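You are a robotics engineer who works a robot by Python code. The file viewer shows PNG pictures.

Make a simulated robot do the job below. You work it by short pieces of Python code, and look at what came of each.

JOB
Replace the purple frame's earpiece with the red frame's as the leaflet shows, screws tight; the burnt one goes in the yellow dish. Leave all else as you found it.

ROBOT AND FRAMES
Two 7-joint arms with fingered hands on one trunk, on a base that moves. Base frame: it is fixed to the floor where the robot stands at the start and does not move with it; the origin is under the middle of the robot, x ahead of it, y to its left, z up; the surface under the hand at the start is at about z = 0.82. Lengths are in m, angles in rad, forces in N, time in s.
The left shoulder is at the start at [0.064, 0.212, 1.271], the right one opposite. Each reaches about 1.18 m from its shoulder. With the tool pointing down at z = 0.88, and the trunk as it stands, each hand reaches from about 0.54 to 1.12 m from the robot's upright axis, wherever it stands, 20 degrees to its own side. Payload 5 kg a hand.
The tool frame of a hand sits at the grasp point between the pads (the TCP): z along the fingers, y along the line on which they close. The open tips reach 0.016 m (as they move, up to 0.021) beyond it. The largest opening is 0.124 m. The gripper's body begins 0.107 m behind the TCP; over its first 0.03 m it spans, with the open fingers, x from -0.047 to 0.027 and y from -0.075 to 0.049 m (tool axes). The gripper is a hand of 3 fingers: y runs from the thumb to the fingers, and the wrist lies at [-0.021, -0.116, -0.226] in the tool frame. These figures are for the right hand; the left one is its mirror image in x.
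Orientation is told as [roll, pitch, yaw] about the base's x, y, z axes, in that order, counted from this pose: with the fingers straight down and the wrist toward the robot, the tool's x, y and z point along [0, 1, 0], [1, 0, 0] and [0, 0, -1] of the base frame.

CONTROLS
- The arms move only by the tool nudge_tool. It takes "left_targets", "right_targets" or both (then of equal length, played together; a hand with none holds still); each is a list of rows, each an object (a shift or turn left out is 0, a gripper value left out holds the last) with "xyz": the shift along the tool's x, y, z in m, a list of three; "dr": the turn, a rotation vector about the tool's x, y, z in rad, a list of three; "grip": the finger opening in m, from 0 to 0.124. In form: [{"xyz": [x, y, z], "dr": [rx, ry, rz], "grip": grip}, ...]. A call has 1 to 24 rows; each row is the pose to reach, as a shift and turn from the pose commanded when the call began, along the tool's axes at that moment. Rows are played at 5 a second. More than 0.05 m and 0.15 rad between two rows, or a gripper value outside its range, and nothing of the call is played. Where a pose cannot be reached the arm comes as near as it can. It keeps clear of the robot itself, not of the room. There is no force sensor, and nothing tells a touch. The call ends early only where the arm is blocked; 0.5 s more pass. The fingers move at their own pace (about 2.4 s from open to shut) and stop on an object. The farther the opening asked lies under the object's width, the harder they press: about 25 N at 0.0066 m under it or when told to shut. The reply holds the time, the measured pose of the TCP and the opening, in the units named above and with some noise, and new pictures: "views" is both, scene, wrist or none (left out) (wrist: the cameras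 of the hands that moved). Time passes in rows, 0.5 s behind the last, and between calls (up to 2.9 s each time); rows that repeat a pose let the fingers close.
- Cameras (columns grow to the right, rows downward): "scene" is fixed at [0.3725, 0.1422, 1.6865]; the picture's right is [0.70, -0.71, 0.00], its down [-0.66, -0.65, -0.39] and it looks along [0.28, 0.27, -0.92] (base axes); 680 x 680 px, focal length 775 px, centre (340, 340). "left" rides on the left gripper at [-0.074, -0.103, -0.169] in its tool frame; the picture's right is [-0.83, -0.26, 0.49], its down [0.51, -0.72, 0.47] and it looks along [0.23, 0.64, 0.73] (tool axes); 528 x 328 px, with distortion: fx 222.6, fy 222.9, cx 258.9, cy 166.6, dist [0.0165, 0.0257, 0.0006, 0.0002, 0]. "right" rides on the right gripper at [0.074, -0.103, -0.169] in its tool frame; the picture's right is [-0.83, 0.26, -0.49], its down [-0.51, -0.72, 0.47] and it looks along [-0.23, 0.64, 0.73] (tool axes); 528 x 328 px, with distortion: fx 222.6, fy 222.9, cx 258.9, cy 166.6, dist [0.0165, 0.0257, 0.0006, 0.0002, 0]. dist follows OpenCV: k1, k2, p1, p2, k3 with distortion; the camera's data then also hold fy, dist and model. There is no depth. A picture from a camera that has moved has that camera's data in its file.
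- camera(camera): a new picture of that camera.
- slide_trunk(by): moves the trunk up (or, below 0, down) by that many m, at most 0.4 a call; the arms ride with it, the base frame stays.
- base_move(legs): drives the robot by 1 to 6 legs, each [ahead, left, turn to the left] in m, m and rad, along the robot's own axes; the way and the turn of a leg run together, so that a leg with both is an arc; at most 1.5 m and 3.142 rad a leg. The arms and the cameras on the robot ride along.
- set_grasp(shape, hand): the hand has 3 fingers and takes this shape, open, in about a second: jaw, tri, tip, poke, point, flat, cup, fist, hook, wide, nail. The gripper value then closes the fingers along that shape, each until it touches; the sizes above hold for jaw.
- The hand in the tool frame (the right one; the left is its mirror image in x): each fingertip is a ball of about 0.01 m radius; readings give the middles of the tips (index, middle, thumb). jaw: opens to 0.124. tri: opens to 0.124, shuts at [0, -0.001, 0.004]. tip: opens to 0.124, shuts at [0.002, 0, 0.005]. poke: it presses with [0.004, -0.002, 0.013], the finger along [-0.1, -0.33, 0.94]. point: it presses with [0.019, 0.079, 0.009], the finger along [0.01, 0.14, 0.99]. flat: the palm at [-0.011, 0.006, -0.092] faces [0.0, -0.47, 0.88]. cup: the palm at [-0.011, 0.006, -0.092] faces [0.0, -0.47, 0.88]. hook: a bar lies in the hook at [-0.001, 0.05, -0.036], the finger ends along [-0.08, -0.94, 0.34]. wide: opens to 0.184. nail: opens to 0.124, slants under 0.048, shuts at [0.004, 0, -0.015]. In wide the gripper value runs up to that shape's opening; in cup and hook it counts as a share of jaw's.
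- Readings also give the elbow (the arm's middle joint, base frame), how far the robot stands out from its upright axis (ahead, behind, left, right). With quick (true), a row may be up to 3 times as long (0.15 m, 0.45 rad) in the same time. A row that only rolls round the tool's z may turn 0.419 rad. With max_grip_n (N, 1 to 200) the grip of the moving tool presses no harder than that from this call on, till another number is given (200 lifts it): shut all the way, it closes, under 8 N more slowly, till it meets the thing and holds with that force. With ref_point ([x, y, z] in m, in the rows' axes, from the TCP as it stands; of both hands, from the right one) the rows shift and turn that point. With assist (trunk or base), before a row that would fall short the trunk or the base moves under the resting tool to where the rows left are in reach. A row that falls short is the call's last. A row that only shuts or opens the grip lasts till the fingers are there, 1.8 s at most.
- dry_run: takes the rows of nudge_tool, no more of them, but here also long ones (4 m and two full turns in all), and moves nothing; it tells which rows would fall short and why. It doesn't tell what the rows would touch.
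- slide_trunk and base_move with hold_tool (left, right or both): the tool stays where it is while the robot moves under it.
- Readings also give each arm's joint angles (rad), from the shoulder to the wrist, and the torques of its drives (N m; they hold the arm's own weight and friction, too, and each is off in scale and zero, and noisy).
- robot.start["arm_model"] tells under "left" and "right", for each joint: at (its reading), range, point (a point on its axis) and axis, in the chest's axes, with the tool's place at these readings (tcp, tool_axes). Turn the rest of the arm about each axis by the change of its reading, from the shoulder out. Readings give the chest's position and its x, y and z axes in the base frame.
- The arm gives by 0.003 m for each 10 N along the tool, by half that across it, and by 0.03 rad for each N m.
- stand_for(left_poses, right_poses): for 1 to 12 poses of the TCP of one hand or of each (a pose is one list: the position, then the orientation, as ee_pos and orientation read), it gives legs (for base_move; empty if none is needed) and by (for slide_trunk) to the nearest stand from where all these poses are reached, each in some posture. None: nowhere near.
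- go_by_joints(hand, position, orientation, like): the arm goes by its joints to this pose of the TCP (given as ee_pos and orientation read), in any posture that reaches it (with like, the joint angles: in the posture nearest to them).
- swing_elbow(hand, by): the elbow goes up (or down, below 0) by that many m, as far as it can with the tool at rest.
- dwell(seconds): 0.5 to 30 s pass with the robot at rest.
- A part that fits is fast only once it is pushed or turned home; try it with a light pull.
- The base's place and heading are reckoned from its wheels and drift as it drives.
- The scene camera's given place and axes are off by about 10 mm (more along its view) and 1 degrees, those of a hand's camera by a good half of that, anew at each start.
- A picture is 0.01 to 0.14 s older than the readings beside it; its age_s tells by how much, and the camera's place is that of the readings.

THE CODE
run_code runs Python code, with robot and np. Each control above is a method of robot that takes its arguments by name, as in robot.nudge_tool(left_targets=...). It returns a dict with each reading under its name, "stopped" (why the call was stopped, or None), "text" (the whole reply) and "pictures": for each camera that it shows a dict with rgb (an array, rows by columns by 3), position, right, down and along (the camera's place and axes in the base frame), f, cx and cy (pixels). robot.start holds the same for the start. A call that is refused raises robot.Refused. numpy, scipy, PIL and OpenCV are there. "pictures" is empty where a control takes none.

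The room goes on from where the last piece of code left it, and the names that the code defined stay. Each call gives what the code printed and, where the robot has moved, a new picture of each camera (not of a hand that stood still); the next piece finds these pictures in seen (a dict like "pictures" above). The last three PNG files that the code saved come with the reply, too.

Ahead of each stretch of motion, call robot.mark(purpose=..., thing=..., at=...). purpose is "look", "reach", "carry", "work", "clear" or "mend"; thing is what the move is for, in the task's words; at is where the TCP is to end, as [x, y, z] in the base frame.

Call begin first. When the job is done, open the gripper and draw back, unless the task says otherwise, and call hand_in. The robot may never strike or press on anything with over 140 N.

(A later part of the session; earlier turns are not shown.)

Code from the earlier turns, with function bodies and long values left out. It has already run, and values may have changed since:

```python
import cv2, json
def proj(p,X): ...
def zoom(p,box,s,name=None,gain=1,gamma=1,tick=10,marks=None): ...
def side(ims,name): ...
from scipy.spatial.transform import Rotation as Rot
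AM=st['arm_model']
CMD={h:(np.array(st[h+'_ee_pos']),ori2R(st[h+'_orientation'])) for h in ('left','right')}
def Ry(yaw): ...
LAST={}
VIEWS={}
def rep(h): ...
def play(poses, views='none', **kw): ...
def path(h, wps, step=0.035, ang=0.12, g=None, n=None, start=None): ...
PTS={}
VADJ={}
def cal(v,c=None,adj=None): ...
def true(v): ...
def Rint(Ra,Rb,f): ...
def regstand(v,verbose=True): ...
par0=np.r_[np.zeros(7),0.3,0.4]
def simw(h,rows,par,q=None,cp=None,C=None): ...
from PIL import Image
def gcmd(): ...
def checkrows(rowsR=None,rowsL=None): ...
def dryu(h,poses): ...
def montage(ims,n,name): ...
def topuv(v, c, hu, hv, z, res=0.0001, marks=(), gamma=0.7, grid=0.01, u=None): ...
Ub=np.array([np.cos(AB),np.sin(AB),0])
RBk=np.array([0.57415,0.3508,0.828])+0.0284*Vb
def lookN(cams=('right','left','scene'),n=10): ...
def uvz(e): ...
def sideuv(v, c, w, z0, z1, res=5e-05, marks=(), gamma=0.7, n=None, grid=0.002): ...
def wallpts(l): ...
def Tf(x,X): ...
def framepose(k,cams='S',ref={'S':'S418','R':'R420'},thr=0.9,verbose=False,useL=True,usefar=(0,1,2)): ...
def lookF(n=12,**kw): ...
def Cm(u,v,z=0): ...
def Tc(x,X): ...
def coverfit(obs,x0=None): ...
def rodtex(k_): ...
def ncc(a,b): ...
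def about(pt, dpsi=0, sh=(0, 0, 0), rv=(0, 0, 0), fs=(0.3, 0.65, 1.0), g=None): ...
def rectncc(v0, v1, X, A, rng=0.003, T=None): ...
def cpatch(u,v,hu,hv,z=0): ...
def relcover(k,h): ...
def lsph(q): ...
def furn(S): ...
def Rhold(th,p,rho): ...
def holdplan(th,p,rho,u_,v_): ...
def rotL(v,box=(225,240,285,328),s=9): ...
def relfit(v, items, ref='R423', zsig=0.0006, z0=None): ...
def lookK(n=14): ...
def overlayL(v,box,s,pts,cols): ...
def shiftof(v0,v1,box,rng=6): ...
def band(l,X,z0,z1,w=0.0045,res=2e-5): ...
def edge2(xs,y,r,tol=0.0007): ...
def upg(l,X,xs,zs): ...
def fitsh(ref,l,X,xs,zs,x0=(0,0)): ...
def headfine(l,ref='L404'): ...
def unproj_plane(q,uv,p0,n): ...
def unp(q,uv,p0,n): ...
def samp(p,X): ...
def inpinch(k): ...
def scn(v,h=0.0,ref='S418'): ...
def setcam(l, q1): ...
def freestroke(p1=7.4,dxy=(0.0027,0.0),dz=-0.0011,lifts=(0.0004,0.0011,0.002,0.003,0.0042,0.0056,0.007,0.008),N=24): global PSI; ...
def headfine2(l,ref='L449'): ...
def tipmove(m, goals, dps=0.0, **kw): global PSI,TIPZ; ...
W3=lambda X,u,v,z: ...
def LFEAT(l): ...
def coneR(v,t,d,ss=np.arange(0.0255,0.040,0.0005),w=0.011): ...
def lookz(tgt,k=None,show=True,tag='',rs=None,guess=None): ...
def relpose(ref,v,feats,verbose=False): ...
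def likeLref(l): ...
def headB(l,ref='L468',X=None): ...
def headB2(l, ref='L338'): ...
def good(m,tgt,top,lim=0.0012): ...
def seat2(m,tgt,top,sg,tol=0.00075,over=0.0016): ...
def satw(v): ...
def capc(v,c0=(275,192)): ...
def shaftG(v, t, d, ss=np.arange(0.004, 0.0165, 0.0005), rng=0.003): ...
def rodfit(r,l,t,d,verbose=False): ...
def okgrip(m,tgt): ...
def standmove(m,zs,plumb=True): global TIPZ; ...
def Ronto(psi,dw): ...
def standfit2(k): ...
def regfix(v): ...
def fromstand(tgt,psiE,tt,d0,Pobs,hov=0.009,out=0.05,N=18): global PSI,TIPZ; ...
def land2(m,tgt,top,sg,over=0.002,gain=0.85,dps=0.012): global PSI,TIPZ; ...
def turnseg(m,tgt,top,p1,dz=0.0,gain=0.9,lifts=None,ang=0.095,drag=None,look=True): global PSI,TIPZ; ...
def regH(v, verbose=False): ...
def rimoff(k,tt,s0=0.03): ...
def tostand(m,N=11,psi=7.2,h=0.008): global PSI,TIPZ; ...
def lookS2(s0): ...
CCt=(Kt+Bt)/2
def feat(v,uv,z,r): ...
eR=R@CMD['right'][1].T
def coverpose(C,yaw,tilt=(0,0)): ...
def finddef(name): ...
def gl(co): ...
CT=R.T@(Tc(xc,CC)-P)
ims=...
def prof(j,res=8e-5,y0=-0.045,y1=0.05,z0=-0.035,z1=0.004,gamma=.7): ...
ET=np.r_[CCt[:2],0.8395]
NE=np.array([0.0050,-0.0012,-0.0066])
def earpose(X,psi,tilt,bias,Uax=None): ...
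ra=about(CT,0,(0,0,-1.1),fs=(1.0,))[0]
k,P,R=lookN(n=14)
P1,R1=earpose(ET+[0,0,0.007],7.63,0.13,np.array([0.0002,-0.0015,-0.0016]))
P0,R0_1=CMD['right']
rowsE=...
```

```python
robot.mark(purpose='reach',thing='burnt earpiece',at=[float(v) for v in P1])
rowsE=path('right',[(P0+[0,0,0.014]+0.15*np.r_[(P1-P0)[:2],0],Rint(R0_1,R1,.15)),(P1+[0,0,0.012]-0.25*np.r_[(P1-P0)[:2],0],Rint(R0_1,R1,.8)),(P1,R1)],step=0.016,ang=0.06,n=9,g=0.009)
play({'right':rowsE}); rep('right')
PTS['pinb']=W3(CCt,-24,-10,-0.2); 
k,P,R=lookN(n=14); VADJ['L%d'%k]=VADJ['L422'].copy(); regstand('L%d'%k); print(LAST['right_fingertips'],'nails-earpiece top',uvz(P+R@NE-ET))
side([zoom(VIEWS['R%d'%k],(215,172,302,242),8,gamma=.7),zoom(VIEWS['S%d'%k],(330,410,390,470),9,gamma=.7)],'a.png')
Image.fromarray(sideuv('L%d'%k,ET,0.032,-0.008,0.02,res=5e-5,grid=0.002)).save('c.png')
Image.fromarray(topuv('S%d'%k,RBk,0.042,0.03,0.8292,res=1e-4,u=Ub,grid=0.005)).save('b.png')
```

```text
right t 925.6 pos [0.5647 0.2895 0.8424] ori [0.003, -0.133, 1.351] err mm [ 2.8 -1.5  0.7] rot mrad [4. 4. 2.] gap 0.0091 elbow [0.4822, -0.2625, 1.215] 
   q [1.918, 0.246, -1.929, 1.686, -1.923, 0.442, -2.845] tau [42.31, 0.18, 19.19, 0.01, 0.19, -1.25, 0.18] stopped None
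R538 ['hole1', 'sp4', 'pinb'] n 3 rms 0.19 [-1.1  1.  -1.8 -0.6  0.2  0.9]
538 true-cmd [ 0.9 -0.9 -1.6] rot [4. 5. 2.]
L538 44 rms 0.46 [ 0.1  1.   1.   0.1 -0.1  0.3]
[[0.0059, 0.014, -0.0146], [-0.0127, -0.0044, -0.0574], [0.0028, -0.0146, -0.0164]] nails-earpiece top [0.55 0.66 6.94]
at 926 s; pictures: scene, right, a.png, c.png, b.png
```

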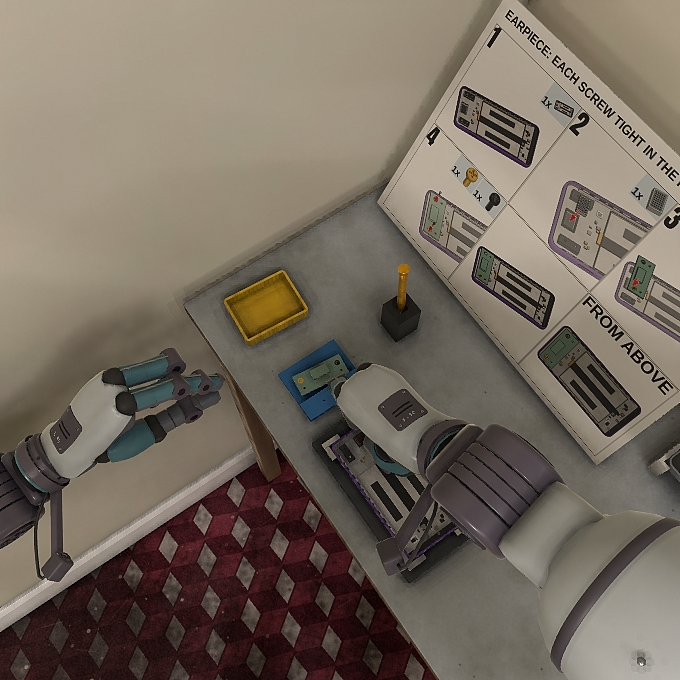

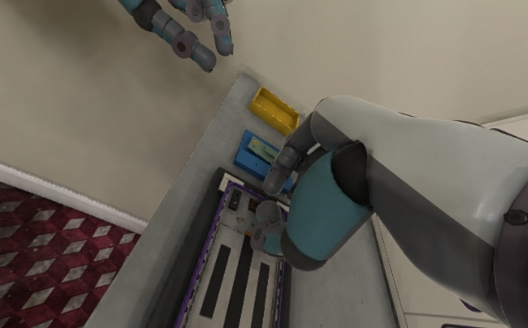

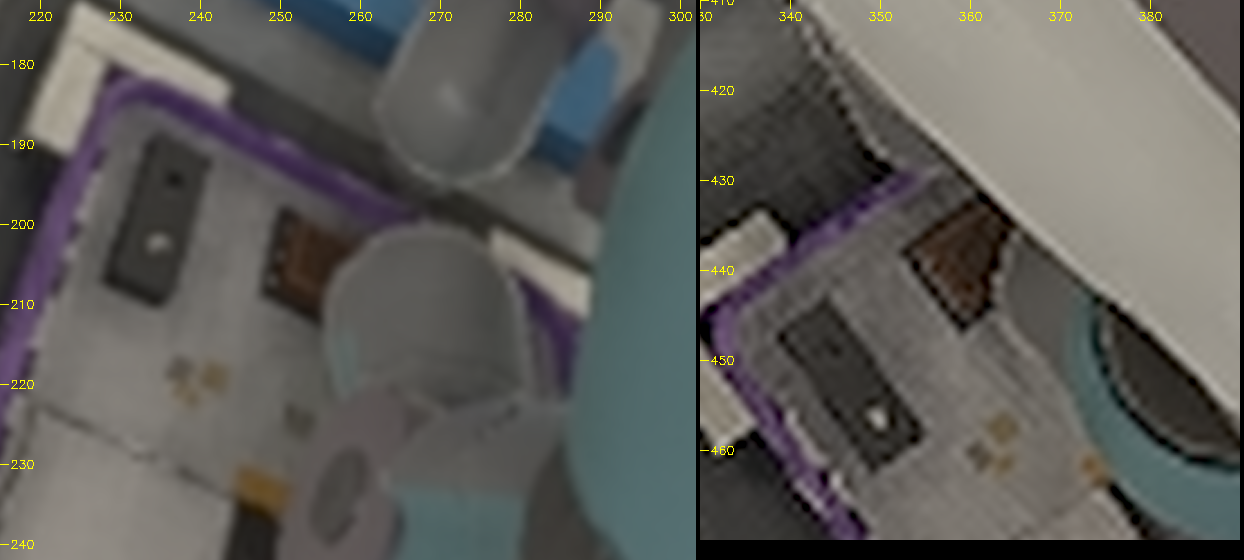

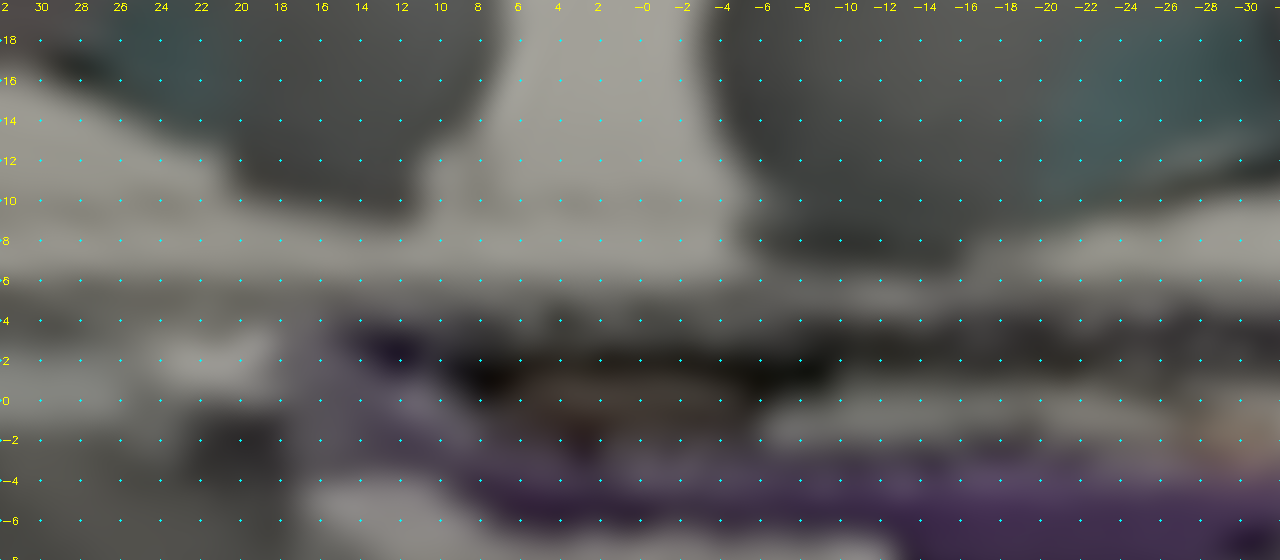

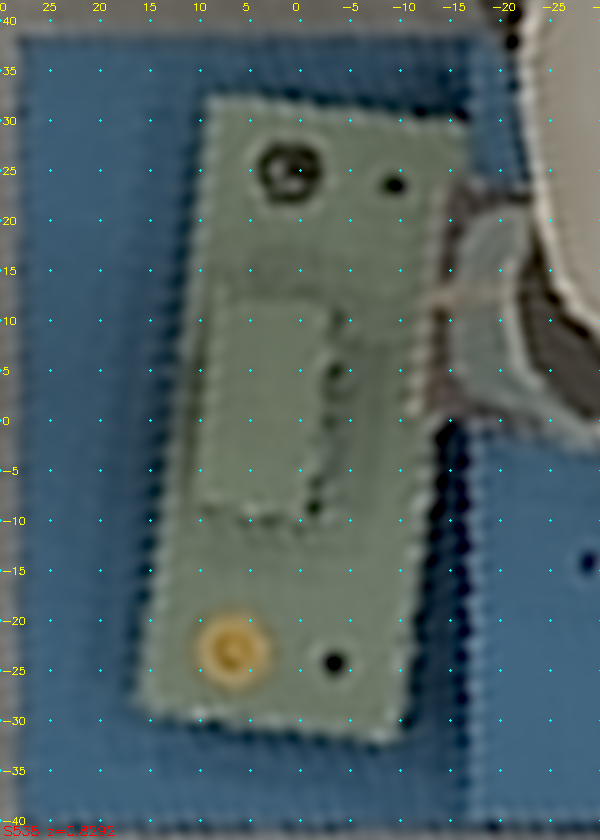

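```python
rows=about(NE,0,(-0.4,-1.4,-7.9),fs=(0.4,0.8,1.0))
robot.mark(purpose='reach',thing='burnt earpiece',at=[float(v) for v in rows[-1][0]])
play({'right':rows}); rep('right')
def lookE(X=None,rb=(222,175,292,230),sb=(335,415,385,465)):
    X=ET if X is None else X
    k,P,R=lookN(n=14); VADJ['L%d'%k]=VADJ['L538'].copy(); print(LAST['right_fingertips'],LAST['right_finger_gap'],'nails-earpiece top',uvz(P+R@NE-X))
    side([zoom(VIEWS['R%d'%k],rb,9,gamma=.7),zoom(VIEWS['S%d'%k],sb,10,gamma=.7)],'a.png')
    Image.fromarray(sideuv('L%d'%k,X,0.028,-0.008,0.016,res=5e-5,grid=0.002,gamma=.6)).save('c.png'); return k,P,R
k,P,R=lookE()
```

```text
right t 926.5 pos [0.5607 0.2881 0.8343] ori [0.005, -0.133, 1.349] err mm [-0.5 -1.6  0.5] rot mrad [4. 6. 0.] gap 0.0091 elbow [0.4815, -0.2628, 1.2081] 
   q [1.906, 0.248, -1.93, 1.684, -1.939, 0.438, -2.84] tau [43.85, 1.25, 19.51, 1.16, 0.24, -1.28, 0.27] stopped None
R539 ['hole1', 'sp4'] n 2 rms 0.06 [-0.5  0.2 -0.9 -0.2 -0.1  0.1]
539 true-cmd [-0.2 -1.6 -0.8] rot [ 4.  5. -0.]
[[0.0059, 0.014, -0.0146], [-0.0127, -0.0044, -0.0574], [0.0028, -0.0146, -0.0164]] 0.0091 nails-earpiece top [-0.76 -1.59 -0.07]
at 927 s; pictures: scene, right, a.png, c.png
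```

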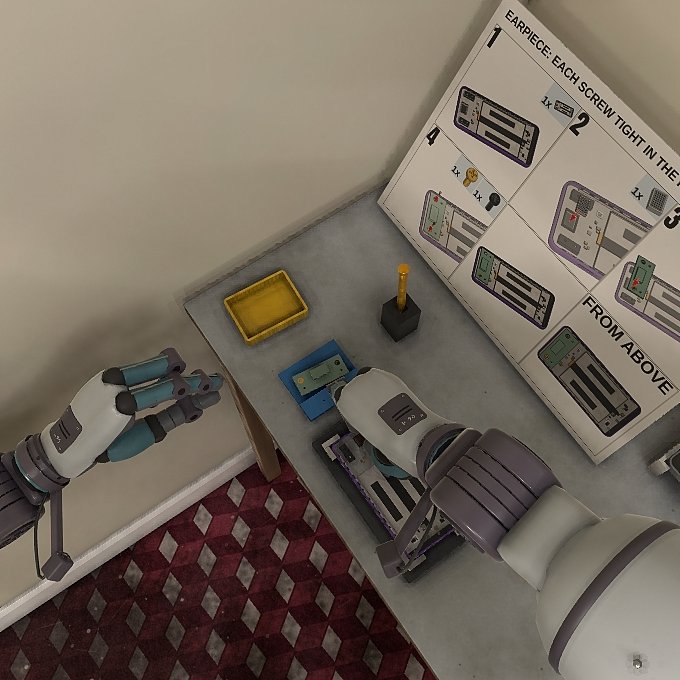

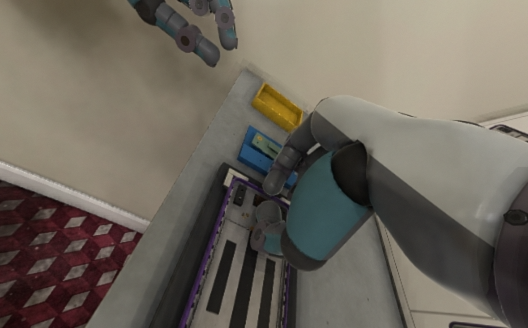

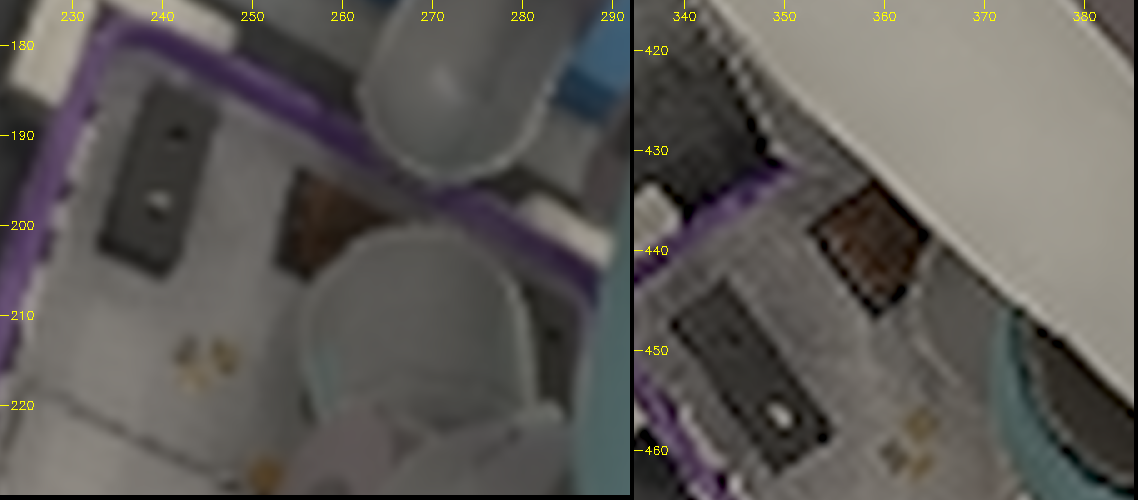

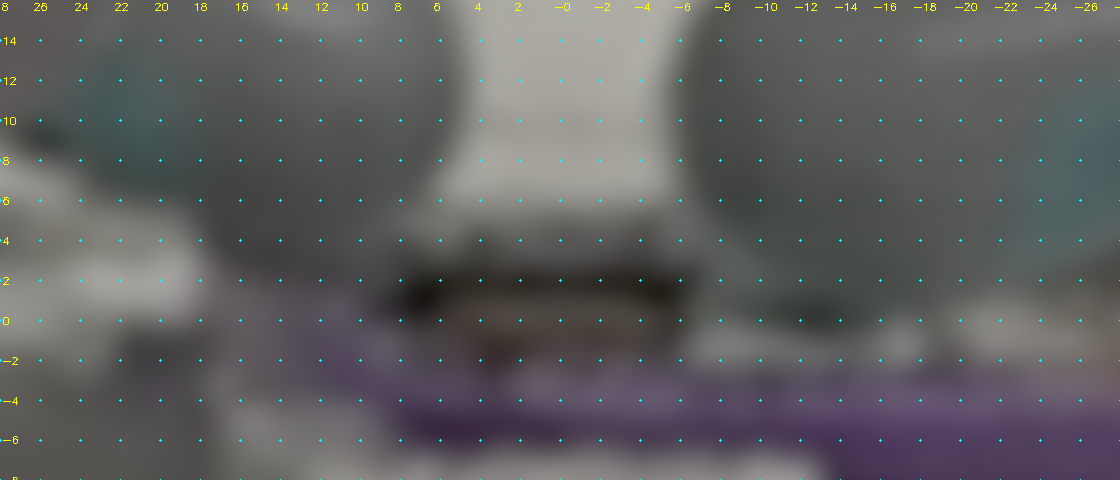

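```python
ra,rb_=about(NE,0,(0.5,0.3,-1.9),fs=(0.65,1.0))
robot.mark(purpose='reach',thing='burnt earpiece',at=[float(v) for v in rb_[0]])
play({'right':[ra,rb_,(rb_[0],rb_[1],0.0),(rb_[0],rb_[1],0.0),(rb_[0],rb_[1],0.0)]},max_grip_n=5); rep('right')
k,P,R=lookE()
```

```text
right t 928.2 pos [0.5622 0.2863 0.832 ] ori [0.005, -0.133, 1.349] err mm [ 0.4 -3.6  0.1] rot mrad [4. 6. 0.] gap 0.0014 elbow [0.4843, -0.2637, 1.2029] 
   q [1.904, 0.248, -1.932, 1.681, -1.937, 0.435, -2.843] tau [42.5, -0.55, 19.9, 0.88, -0.04, -1.49, 0.15] stopped None
R540 ['sp4', 'sp6', 'pinb'] n 3 rms 0.20 [-0.1  0.8 -1.4 -0.6 -0.   0.2]
540 true-cmd [ 0.6 -2.5 -1.2] rot [ 4.  5. -1.]
[[0.0057, 0.0076, -0.0157], [-0.0126, -0.0054, -0.064], [0.003, -0.0119, -0.0175]] 0.0014 nails-earpiece top [ 0.66 -2.06 -2.44]
at 928 s; pictures: scene, right, a.png, c.png
```

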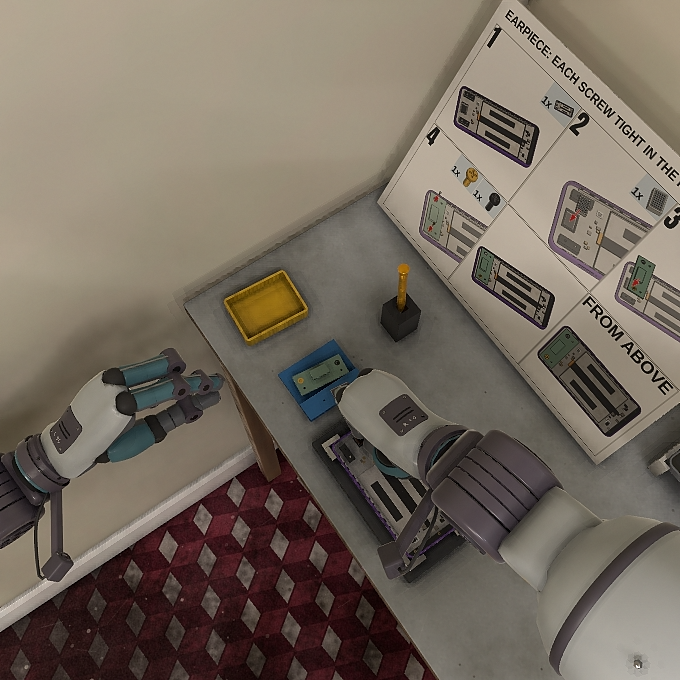

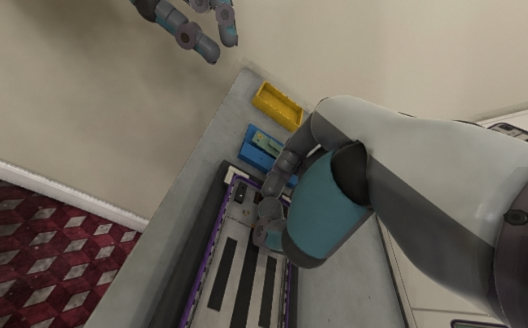

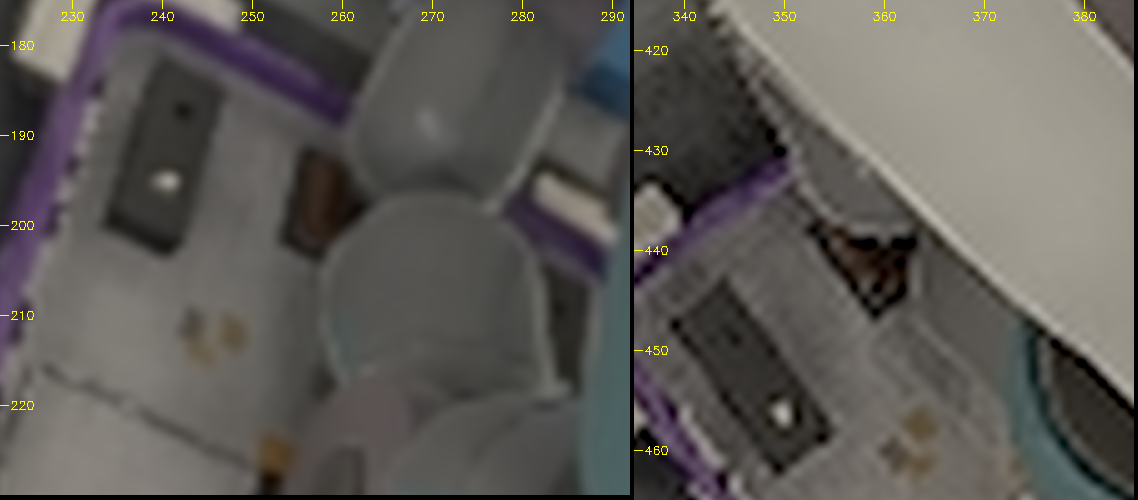

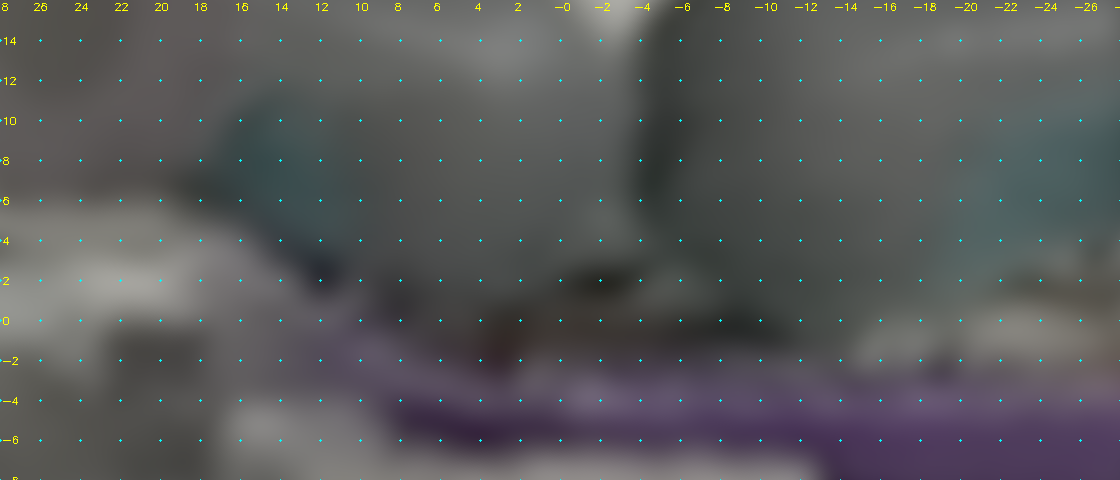

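```python
for j in (538,539,540):
    P,R=true('R%d'%j); print(j,[uvz(P+R@np.array(VIEWS['R%d'%j]['tips'][i])-ET) for i in(0,2)],uvz(P-ET))
def sv2(l,X,res=4e-5,w=0.025,g=.9,gain=2.2):
    im=sideuv(l,X,w,-0.006,0.014,res=res,grid=1,gamma=1).astype(float); return np.clip((im-25)*gain,0,255).astype(np.uint8)
montage([sv2('L%d'%j,ET) for j in (539,540)],1,'a.png')
side([topuv('R%d'%j,ET,0.014,0.014,0.8395,res=5e-5,u=Ub,grid=0.002,gamma=.55) for j in(539,540)],'b.png')
side([topuv('S%d'%j,ET,0.014,0.014,0.8395,res=5e-5,u=Ub,grid=0.002,gamma=.55) for j in(539,540)],'c.png')
```

```text
538 [array([ 0.15, 14.69, 16.88]), array([  2.3 , -13.98,  14.88])] [5.59 2.56 0.54]
539 [array([-1.13, 12.44,  9.87]), array([  0.97, -16.24,   7.86])] [ 4.29  0.3  -6.47]
540 [array([0.26, 5.47, 7.75]), array([  2.28, -14.18,   6.94])] [ 5.69 -0.17 -8.84]
at 928 s; pictures: a.png, b.png, c.png
```

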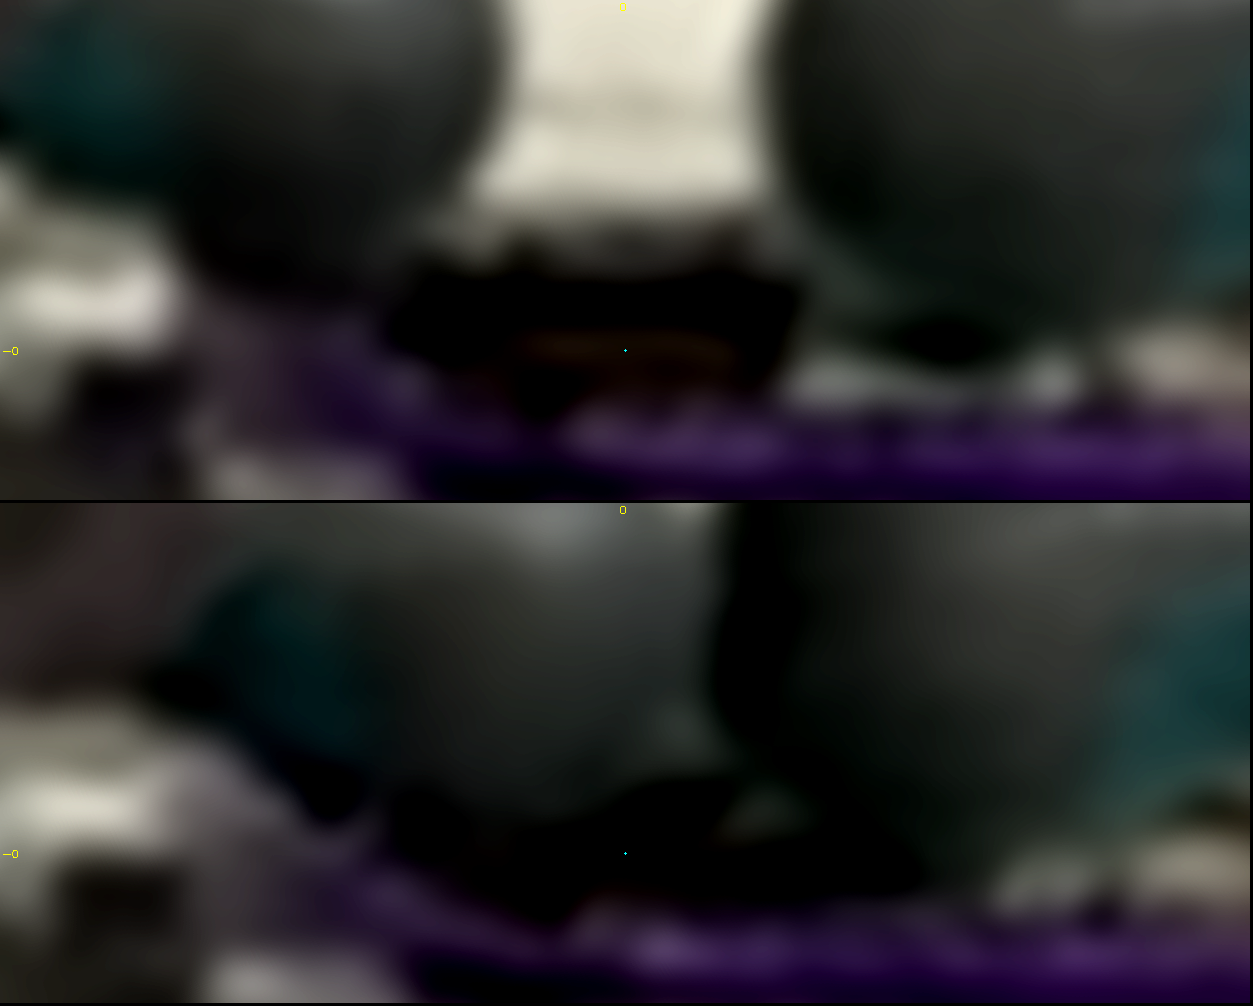

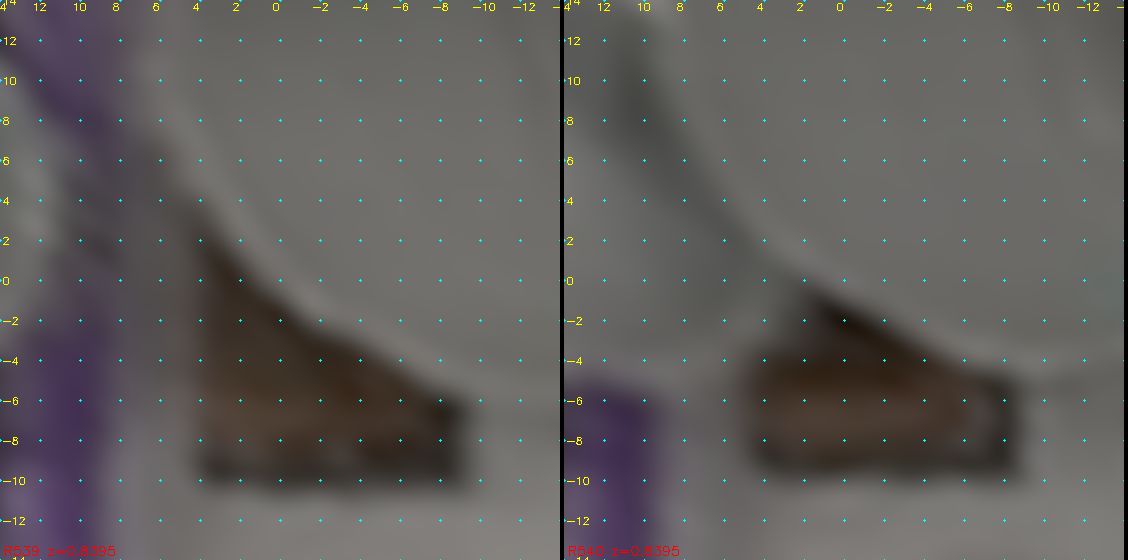

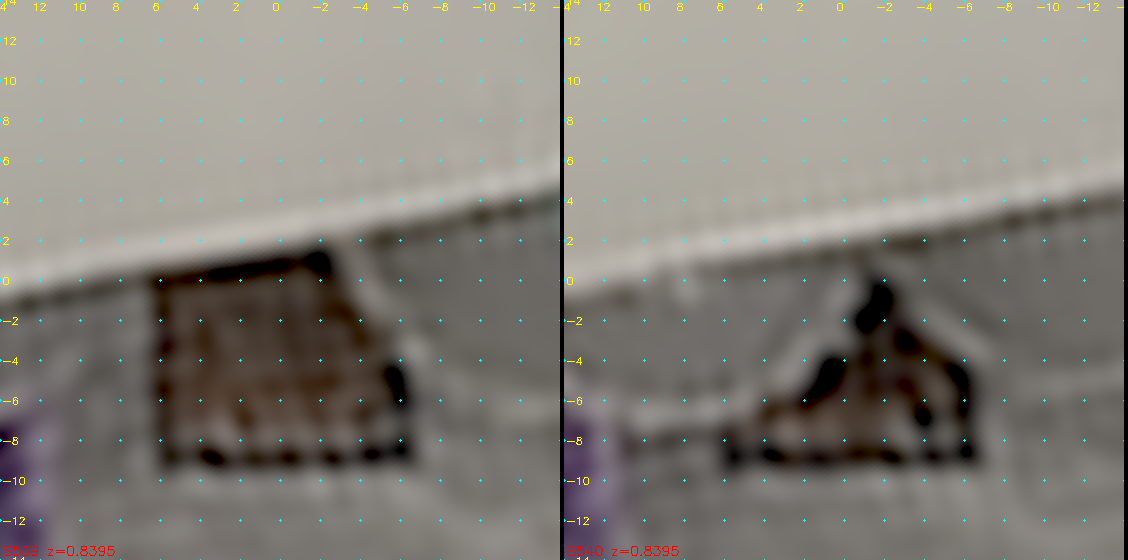

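```python
def sv3(l,X,res=8e-5,w=0.05,g=.75,gain=1.6,off=20):
    im=sideuv(l,X,w,-0.006,0.036,res=res,grid=0.004,gamma=1).astype(float); return (np.clip((im-off)*gain/255,0,1)**g*255).astype(np.uint8)
montage([sv3('L%d'%j,ET) for j in (539,540)],1,'a.png')
```

```text
at 928 s; pictures: a.png
```

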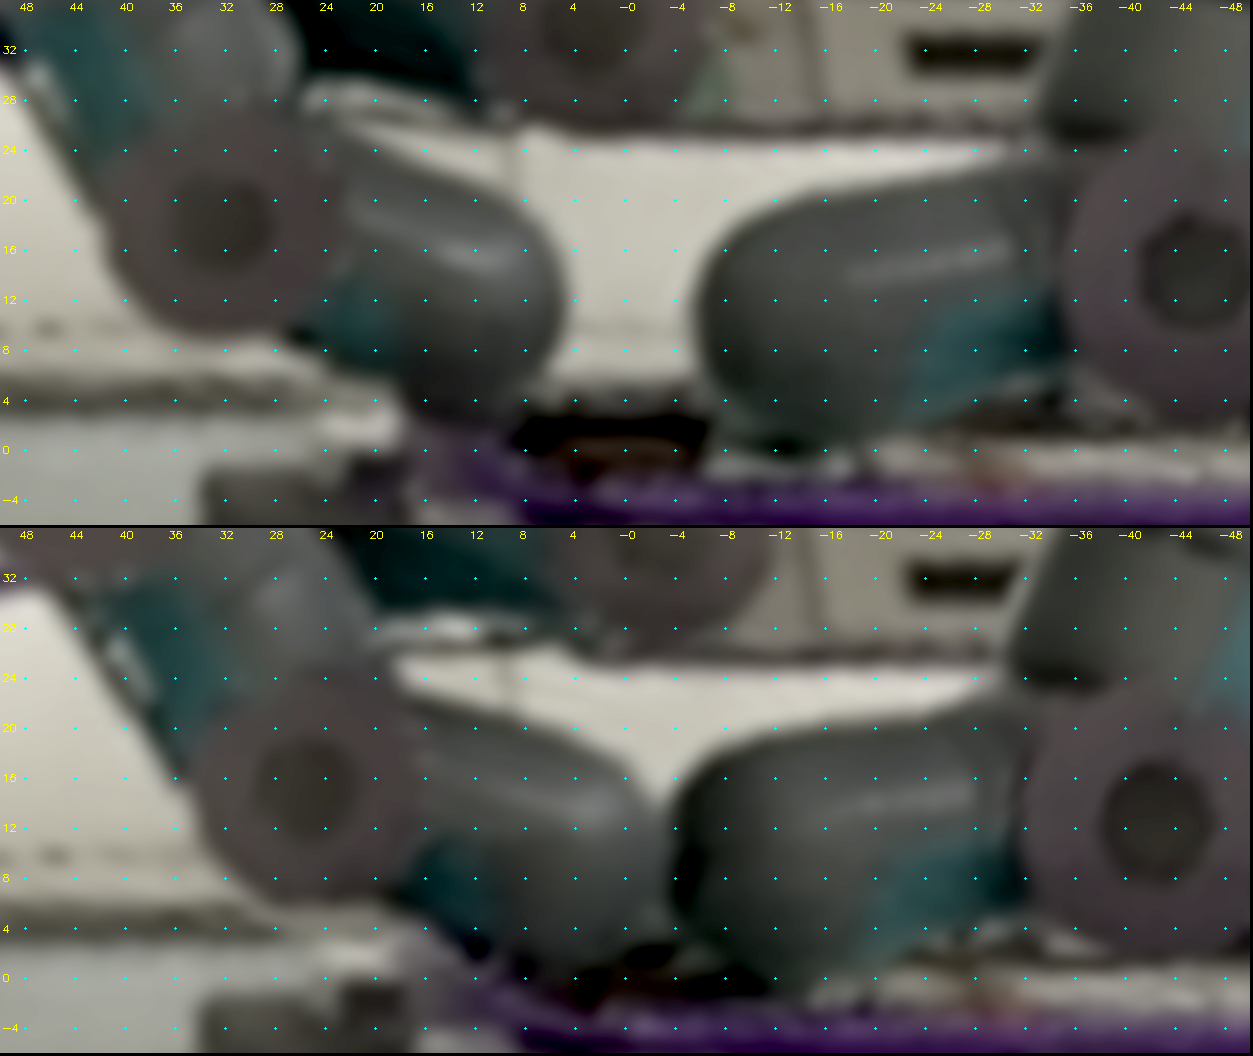

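```python
psiE=7.63-np.pi/2
P0,R0_1=CMD['right']
NE=np.array([0.0048,-0.0012,-0.0062])
P1,R1=earpose(ET+[0,0,0.007],psiE,0.0,np.array([0.0008,-0.0015,-0.0014]))
def nailpath(keys,n,g):
    # keys: [(nail middle in the world (commanded), R)], eased; turns about the nails
    P0,R0_=CMD['right']; st=(P0+R0_@NE,R0_); rr=path('right',keys,step=0.02,ang=0.12,n=n,start=st); return [(a-b@NE,b,g) for a,b,_ in rr]
N0_=P0+R0_1@NE; N1_=P1+R1@NE
up=[(P0,R0_1,0.0125),(P0+[0,0,0.003],R0_1,0.0125),(P0+[0,0,0.008],R0_1,0.0125)]
sv=CMD['right']; CMD['right']=up[-1][:2]
rowsU=up+nailpath([(N0_+[0,0,0.015],Rint(R0_1,R1,.15)),(N1_+[0,0,0.006],Rint(R0_1,R1,.8)),(N1_,R1)],14,0.0125); CMD['right']=sv
print(len(rowsU),P1); checkrows(rowsR=[(a,b) for a,b,_ in rowsU]); print(dryu('right',rowsU))
```

```text
17 [0.5561 0.2852 0.8417]
hands 0.060 room R [0.163 0.203 0.008] L [0.027 0.585 0.071] err 0.000 0.000 end R [ 1.68  0.01 -1.68  1.69 -2.52  1.73 -1.24  1.11] L [-0.26  0.63  0.26  2.06  0.43  0.42  0.47  0.95]
every row is in reach
at 928 s; pictures: scene
```

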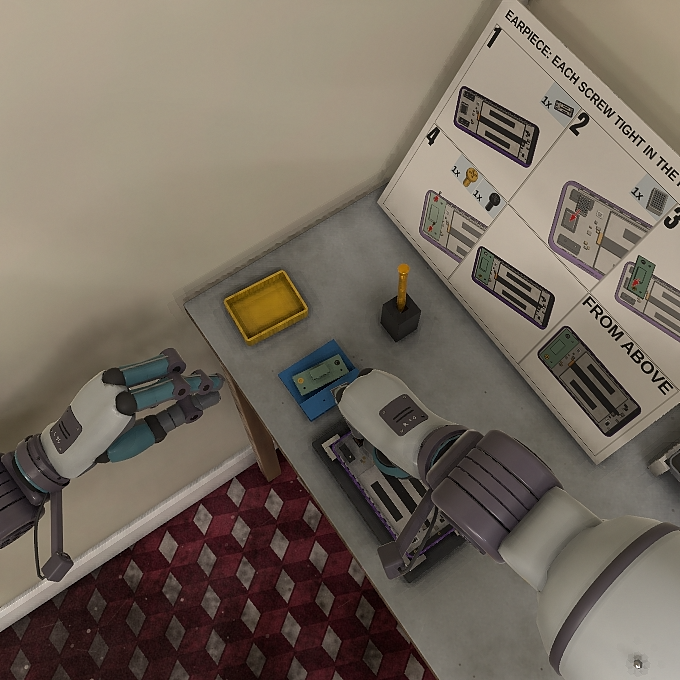

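```python
print(AM['right']['range'])
cp=np.array(LAST['chest position']); C=np.array(LAST['chest axes']).T
o=simw('right',[(a,b) for a,b,_ in rowsU],par0); print(np.round(o,2))
```

```text
[[-1.15192, 2.96706], [-0.40143, 2.56563], [-2.56563, 2.56563], [0.03491, 2.51327], [-2.86234, 2.86234], [-2.00713, 2.00713], [-3.00197, 3.00197]]
[[ 1.92  0.24 -1.95  1.68 -1.96  0.43 -2.81  1.21  0.  ]
 [ 1.93  0.23 -1.96  1.69 -1.95  0.42 -2.8   1.22  0.  ]
 [ 1.95  0.23 -1.98  1.69 -1.95  0.41 -2.79  1.23  0.  ]
 [ 1.94  0.24 -1.95  1.72 -2.08  0.47 -2.61  1.22  0.  ]
 [ 1.9   0.25 -1.9   1.74 -2.21  0.56 -2.47  1.2   0.  ]
 [ 1.86  0.26 -1.85  1.77 -2.32  0.67 -2.33  1.19  0.  ]
 [ 1.82  0.26 -1.81  1.79 -2.4   0.78 -2.19  1.17  0.  ]
 [ 1.79  0.25 -1.78  1.81 -2.48  0.9  -2.06  1.16  0.  ]
 [ 1.77  0.23 -1.75  1.82 -2.53  1.02 -1.94  1.15  0.  ]
 [ 1.75  0.21 -1.74  1.83 -2.56  1.14 -1.83  1.14  0.  ]
 [ 1.73  0.18 -1.72  1.82 -2.58  1.26 -1.72  1.13  0.  ]
 [ 1.72  0.15 -1.71  1.81 -2.58  1.37 -1.61  1.13  0.  ]
 [ 1.71  0.11 -1.7   1.79 -2.58  1.47 -1.52  1.12  0.  ]
 [ 1.7   0.08 -1.7   1.77 -2.57  1.56 -1.43  1.12  0.  ]
 [ 1.69  0.06 -1.69  1.74 -2.55  1.63 -1.36  1.11  0.  ]
 [ 1.69  0.03 -1.68  1.72 -2.54  1.69 -1.29  1.11  0.  ]
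 [ 1.68  0.01 -1.68  1.69 -2.52  1.73 -1.24  1.11  0.  ]]
at 928 s; pictures: none, as the robot has not moved
```

```python
Sk=[v for v in VIEWS if v.startswith('S') and v[1:].isdigit()]
RX=np.array([0.69,-0.06,0.824]); uv=proj(cal('S418'),RX); print(uv,len(Sk))
def redness(v):
    f=VIEWS[v]['fl'][560:680,560:680]; return ((f[...,0]>2.2*f[...,1])&(f[...,0]>70)).sum()
rr=sorted([(redness(v),v) for v in Sk],reverse=True); print(rr[:12])
vb=rr[0][1]
Image.fromarray(topuv(vb,RX,0.05,0.06,0.826,res=1.2e-4,u=np.array([1.,0,0]),grid=0.01)).save('a.png')
Image.fromarray(topuv('S538',np.array([0.595,0.49,0]),0.06,0.05,0.835,res=1.5e-4,u=Ub,grid=0.01)).save('b.png')
```

```text
[685.5655 578.019 ] 116
[(np.int64(433), 'S371'), (np.int64(430), 'S370'), (np.int64(430), 'S369'), (np.int64(427), 'S311'), (np.int64(427), 'S279'), (np.int64(424), 'S372'), (np.int64(419), 'S262'), (np.int64(418), 'S280'), (np.int64(417), 'S374'), (np.int64(417), 'S310'), (np.int64(417), 'S12'), (np.int64(415), 'S373')]
at 928 s; pictures: a.png, b.png
```

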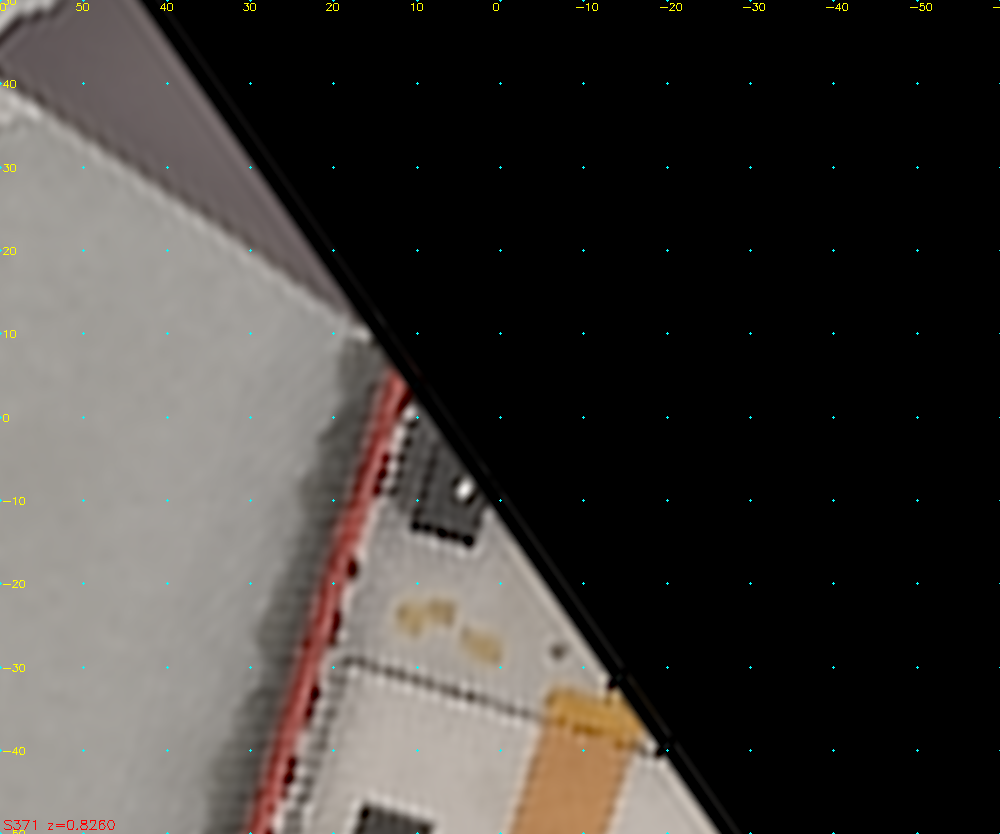

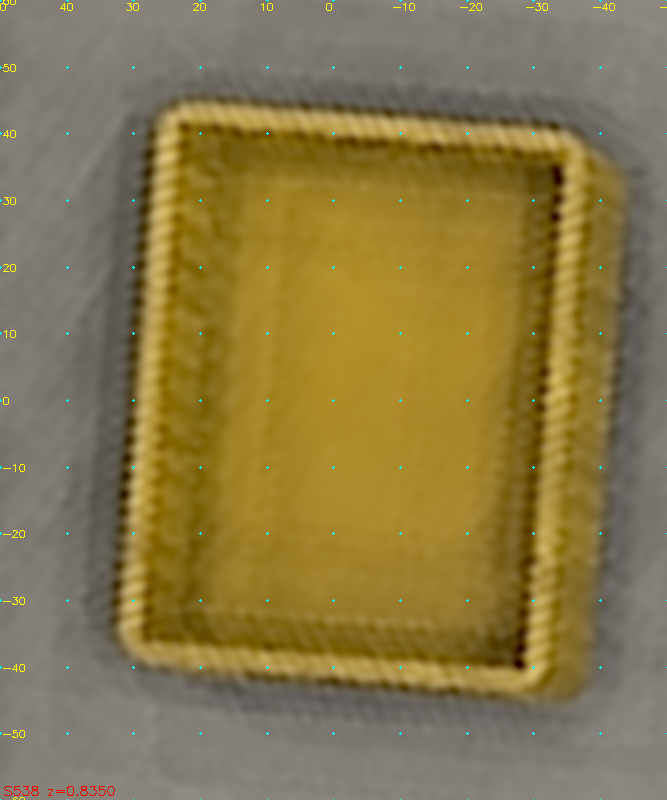

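```python
ER=np.array([0.684,-0.0816,0.8265]); cand=[]
for v,p in VIEWS.items():
    if p.get('cam') in('left','right') and 'fl' in p:
        try: q=cal(v)
        except Exception: continue
        d_=ER-q['position']
        if d_@q['along']<0.05: continue
        uv=proj(q,ER)
        if 15<uv[0]<513 and 10<uv[1]<320 and -d_[2]/np.linalg.norm(d_)>0.3:
            u_,v_=int(uv[0]),int(uv[1]); f=p['fl'][max(0,v_-30):v_+30,max(0,u_-30):u_+30]; cand.append((round(float(np.linalg.norm(d_)),3),v,int(((f[...,0]>1.8*f[...,1])&(f[...,0]>70)).sum()),np.round(uv)))
cand=[c for c in sorted(cand,key=lambda c:c[0]) if c[2]>15]; print(cand[:12])
ims=[topuv(c[1],ER,0.09,0.09,0.8265,res=3e-4,u=np.array([1.,0,0]),grid=0.02) for c in cand[:2]]
side(ims,'a.png'); side([zoom(VIEWS[cand[0][1]],(0,0,528,328),1.9,gamma=.7,tick=50)],'b.png')
```

```text
[(0.412, 'R228', 19, array([430., 259.])), (0.413, 'R227', 17, array([429., 259.])), (0.413, 'R277', 99, array([401., 287.])), (0.416, 'R224', 23, array([422., 259.])), (0.42, 'R226', 35, array([415., 261.])), (0.528, 'R494', 71, array([174.,  47.])), (0.532, 'R449', 69, array([166.,  50.])), (0.534, 'R492', 56, array([182.,  49.])), (0.535, 'R450', 56, array([175.,  50.])), (0.535, 'R493', 61, array([180.,  51.])), (0.539, 'R490', 52, array([196.,  47.])), (0.539, 'R491', 52, array([188.,  53.]))]
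at 928 s; pictures: a.png, b.png
```

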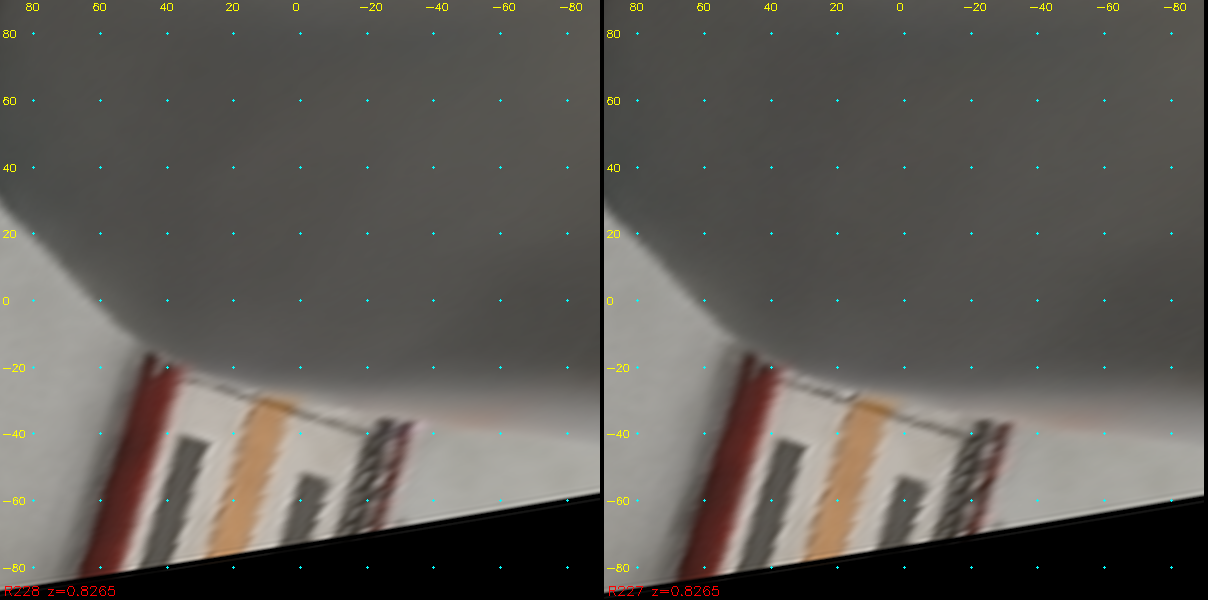

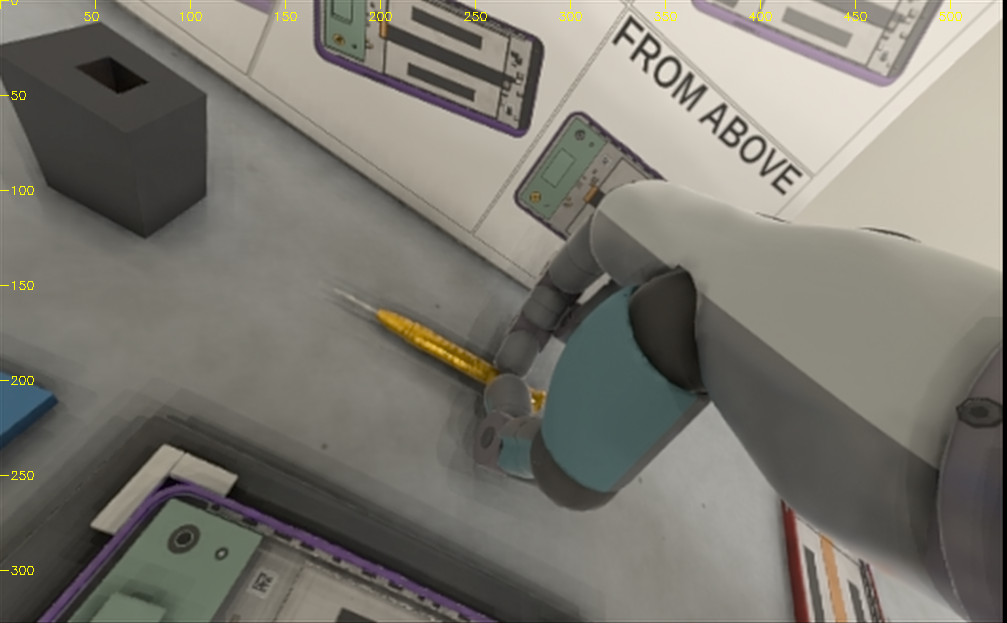

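```python
side([topuv(v,ER,0.12,0.12,0.8265,res=4e-4,u=np.array([1.,0,0]),grid=0.02) for v in('R494','R277')],'a.png'); side([zoom(VIEWS['R494'],(60,0,300,130),4.5,gamma=.7,tick=50,marks=[proj(cal('R494'),ER)])],'b.png')
```

```text
at 928 s; pictures: a.png, b.png
```

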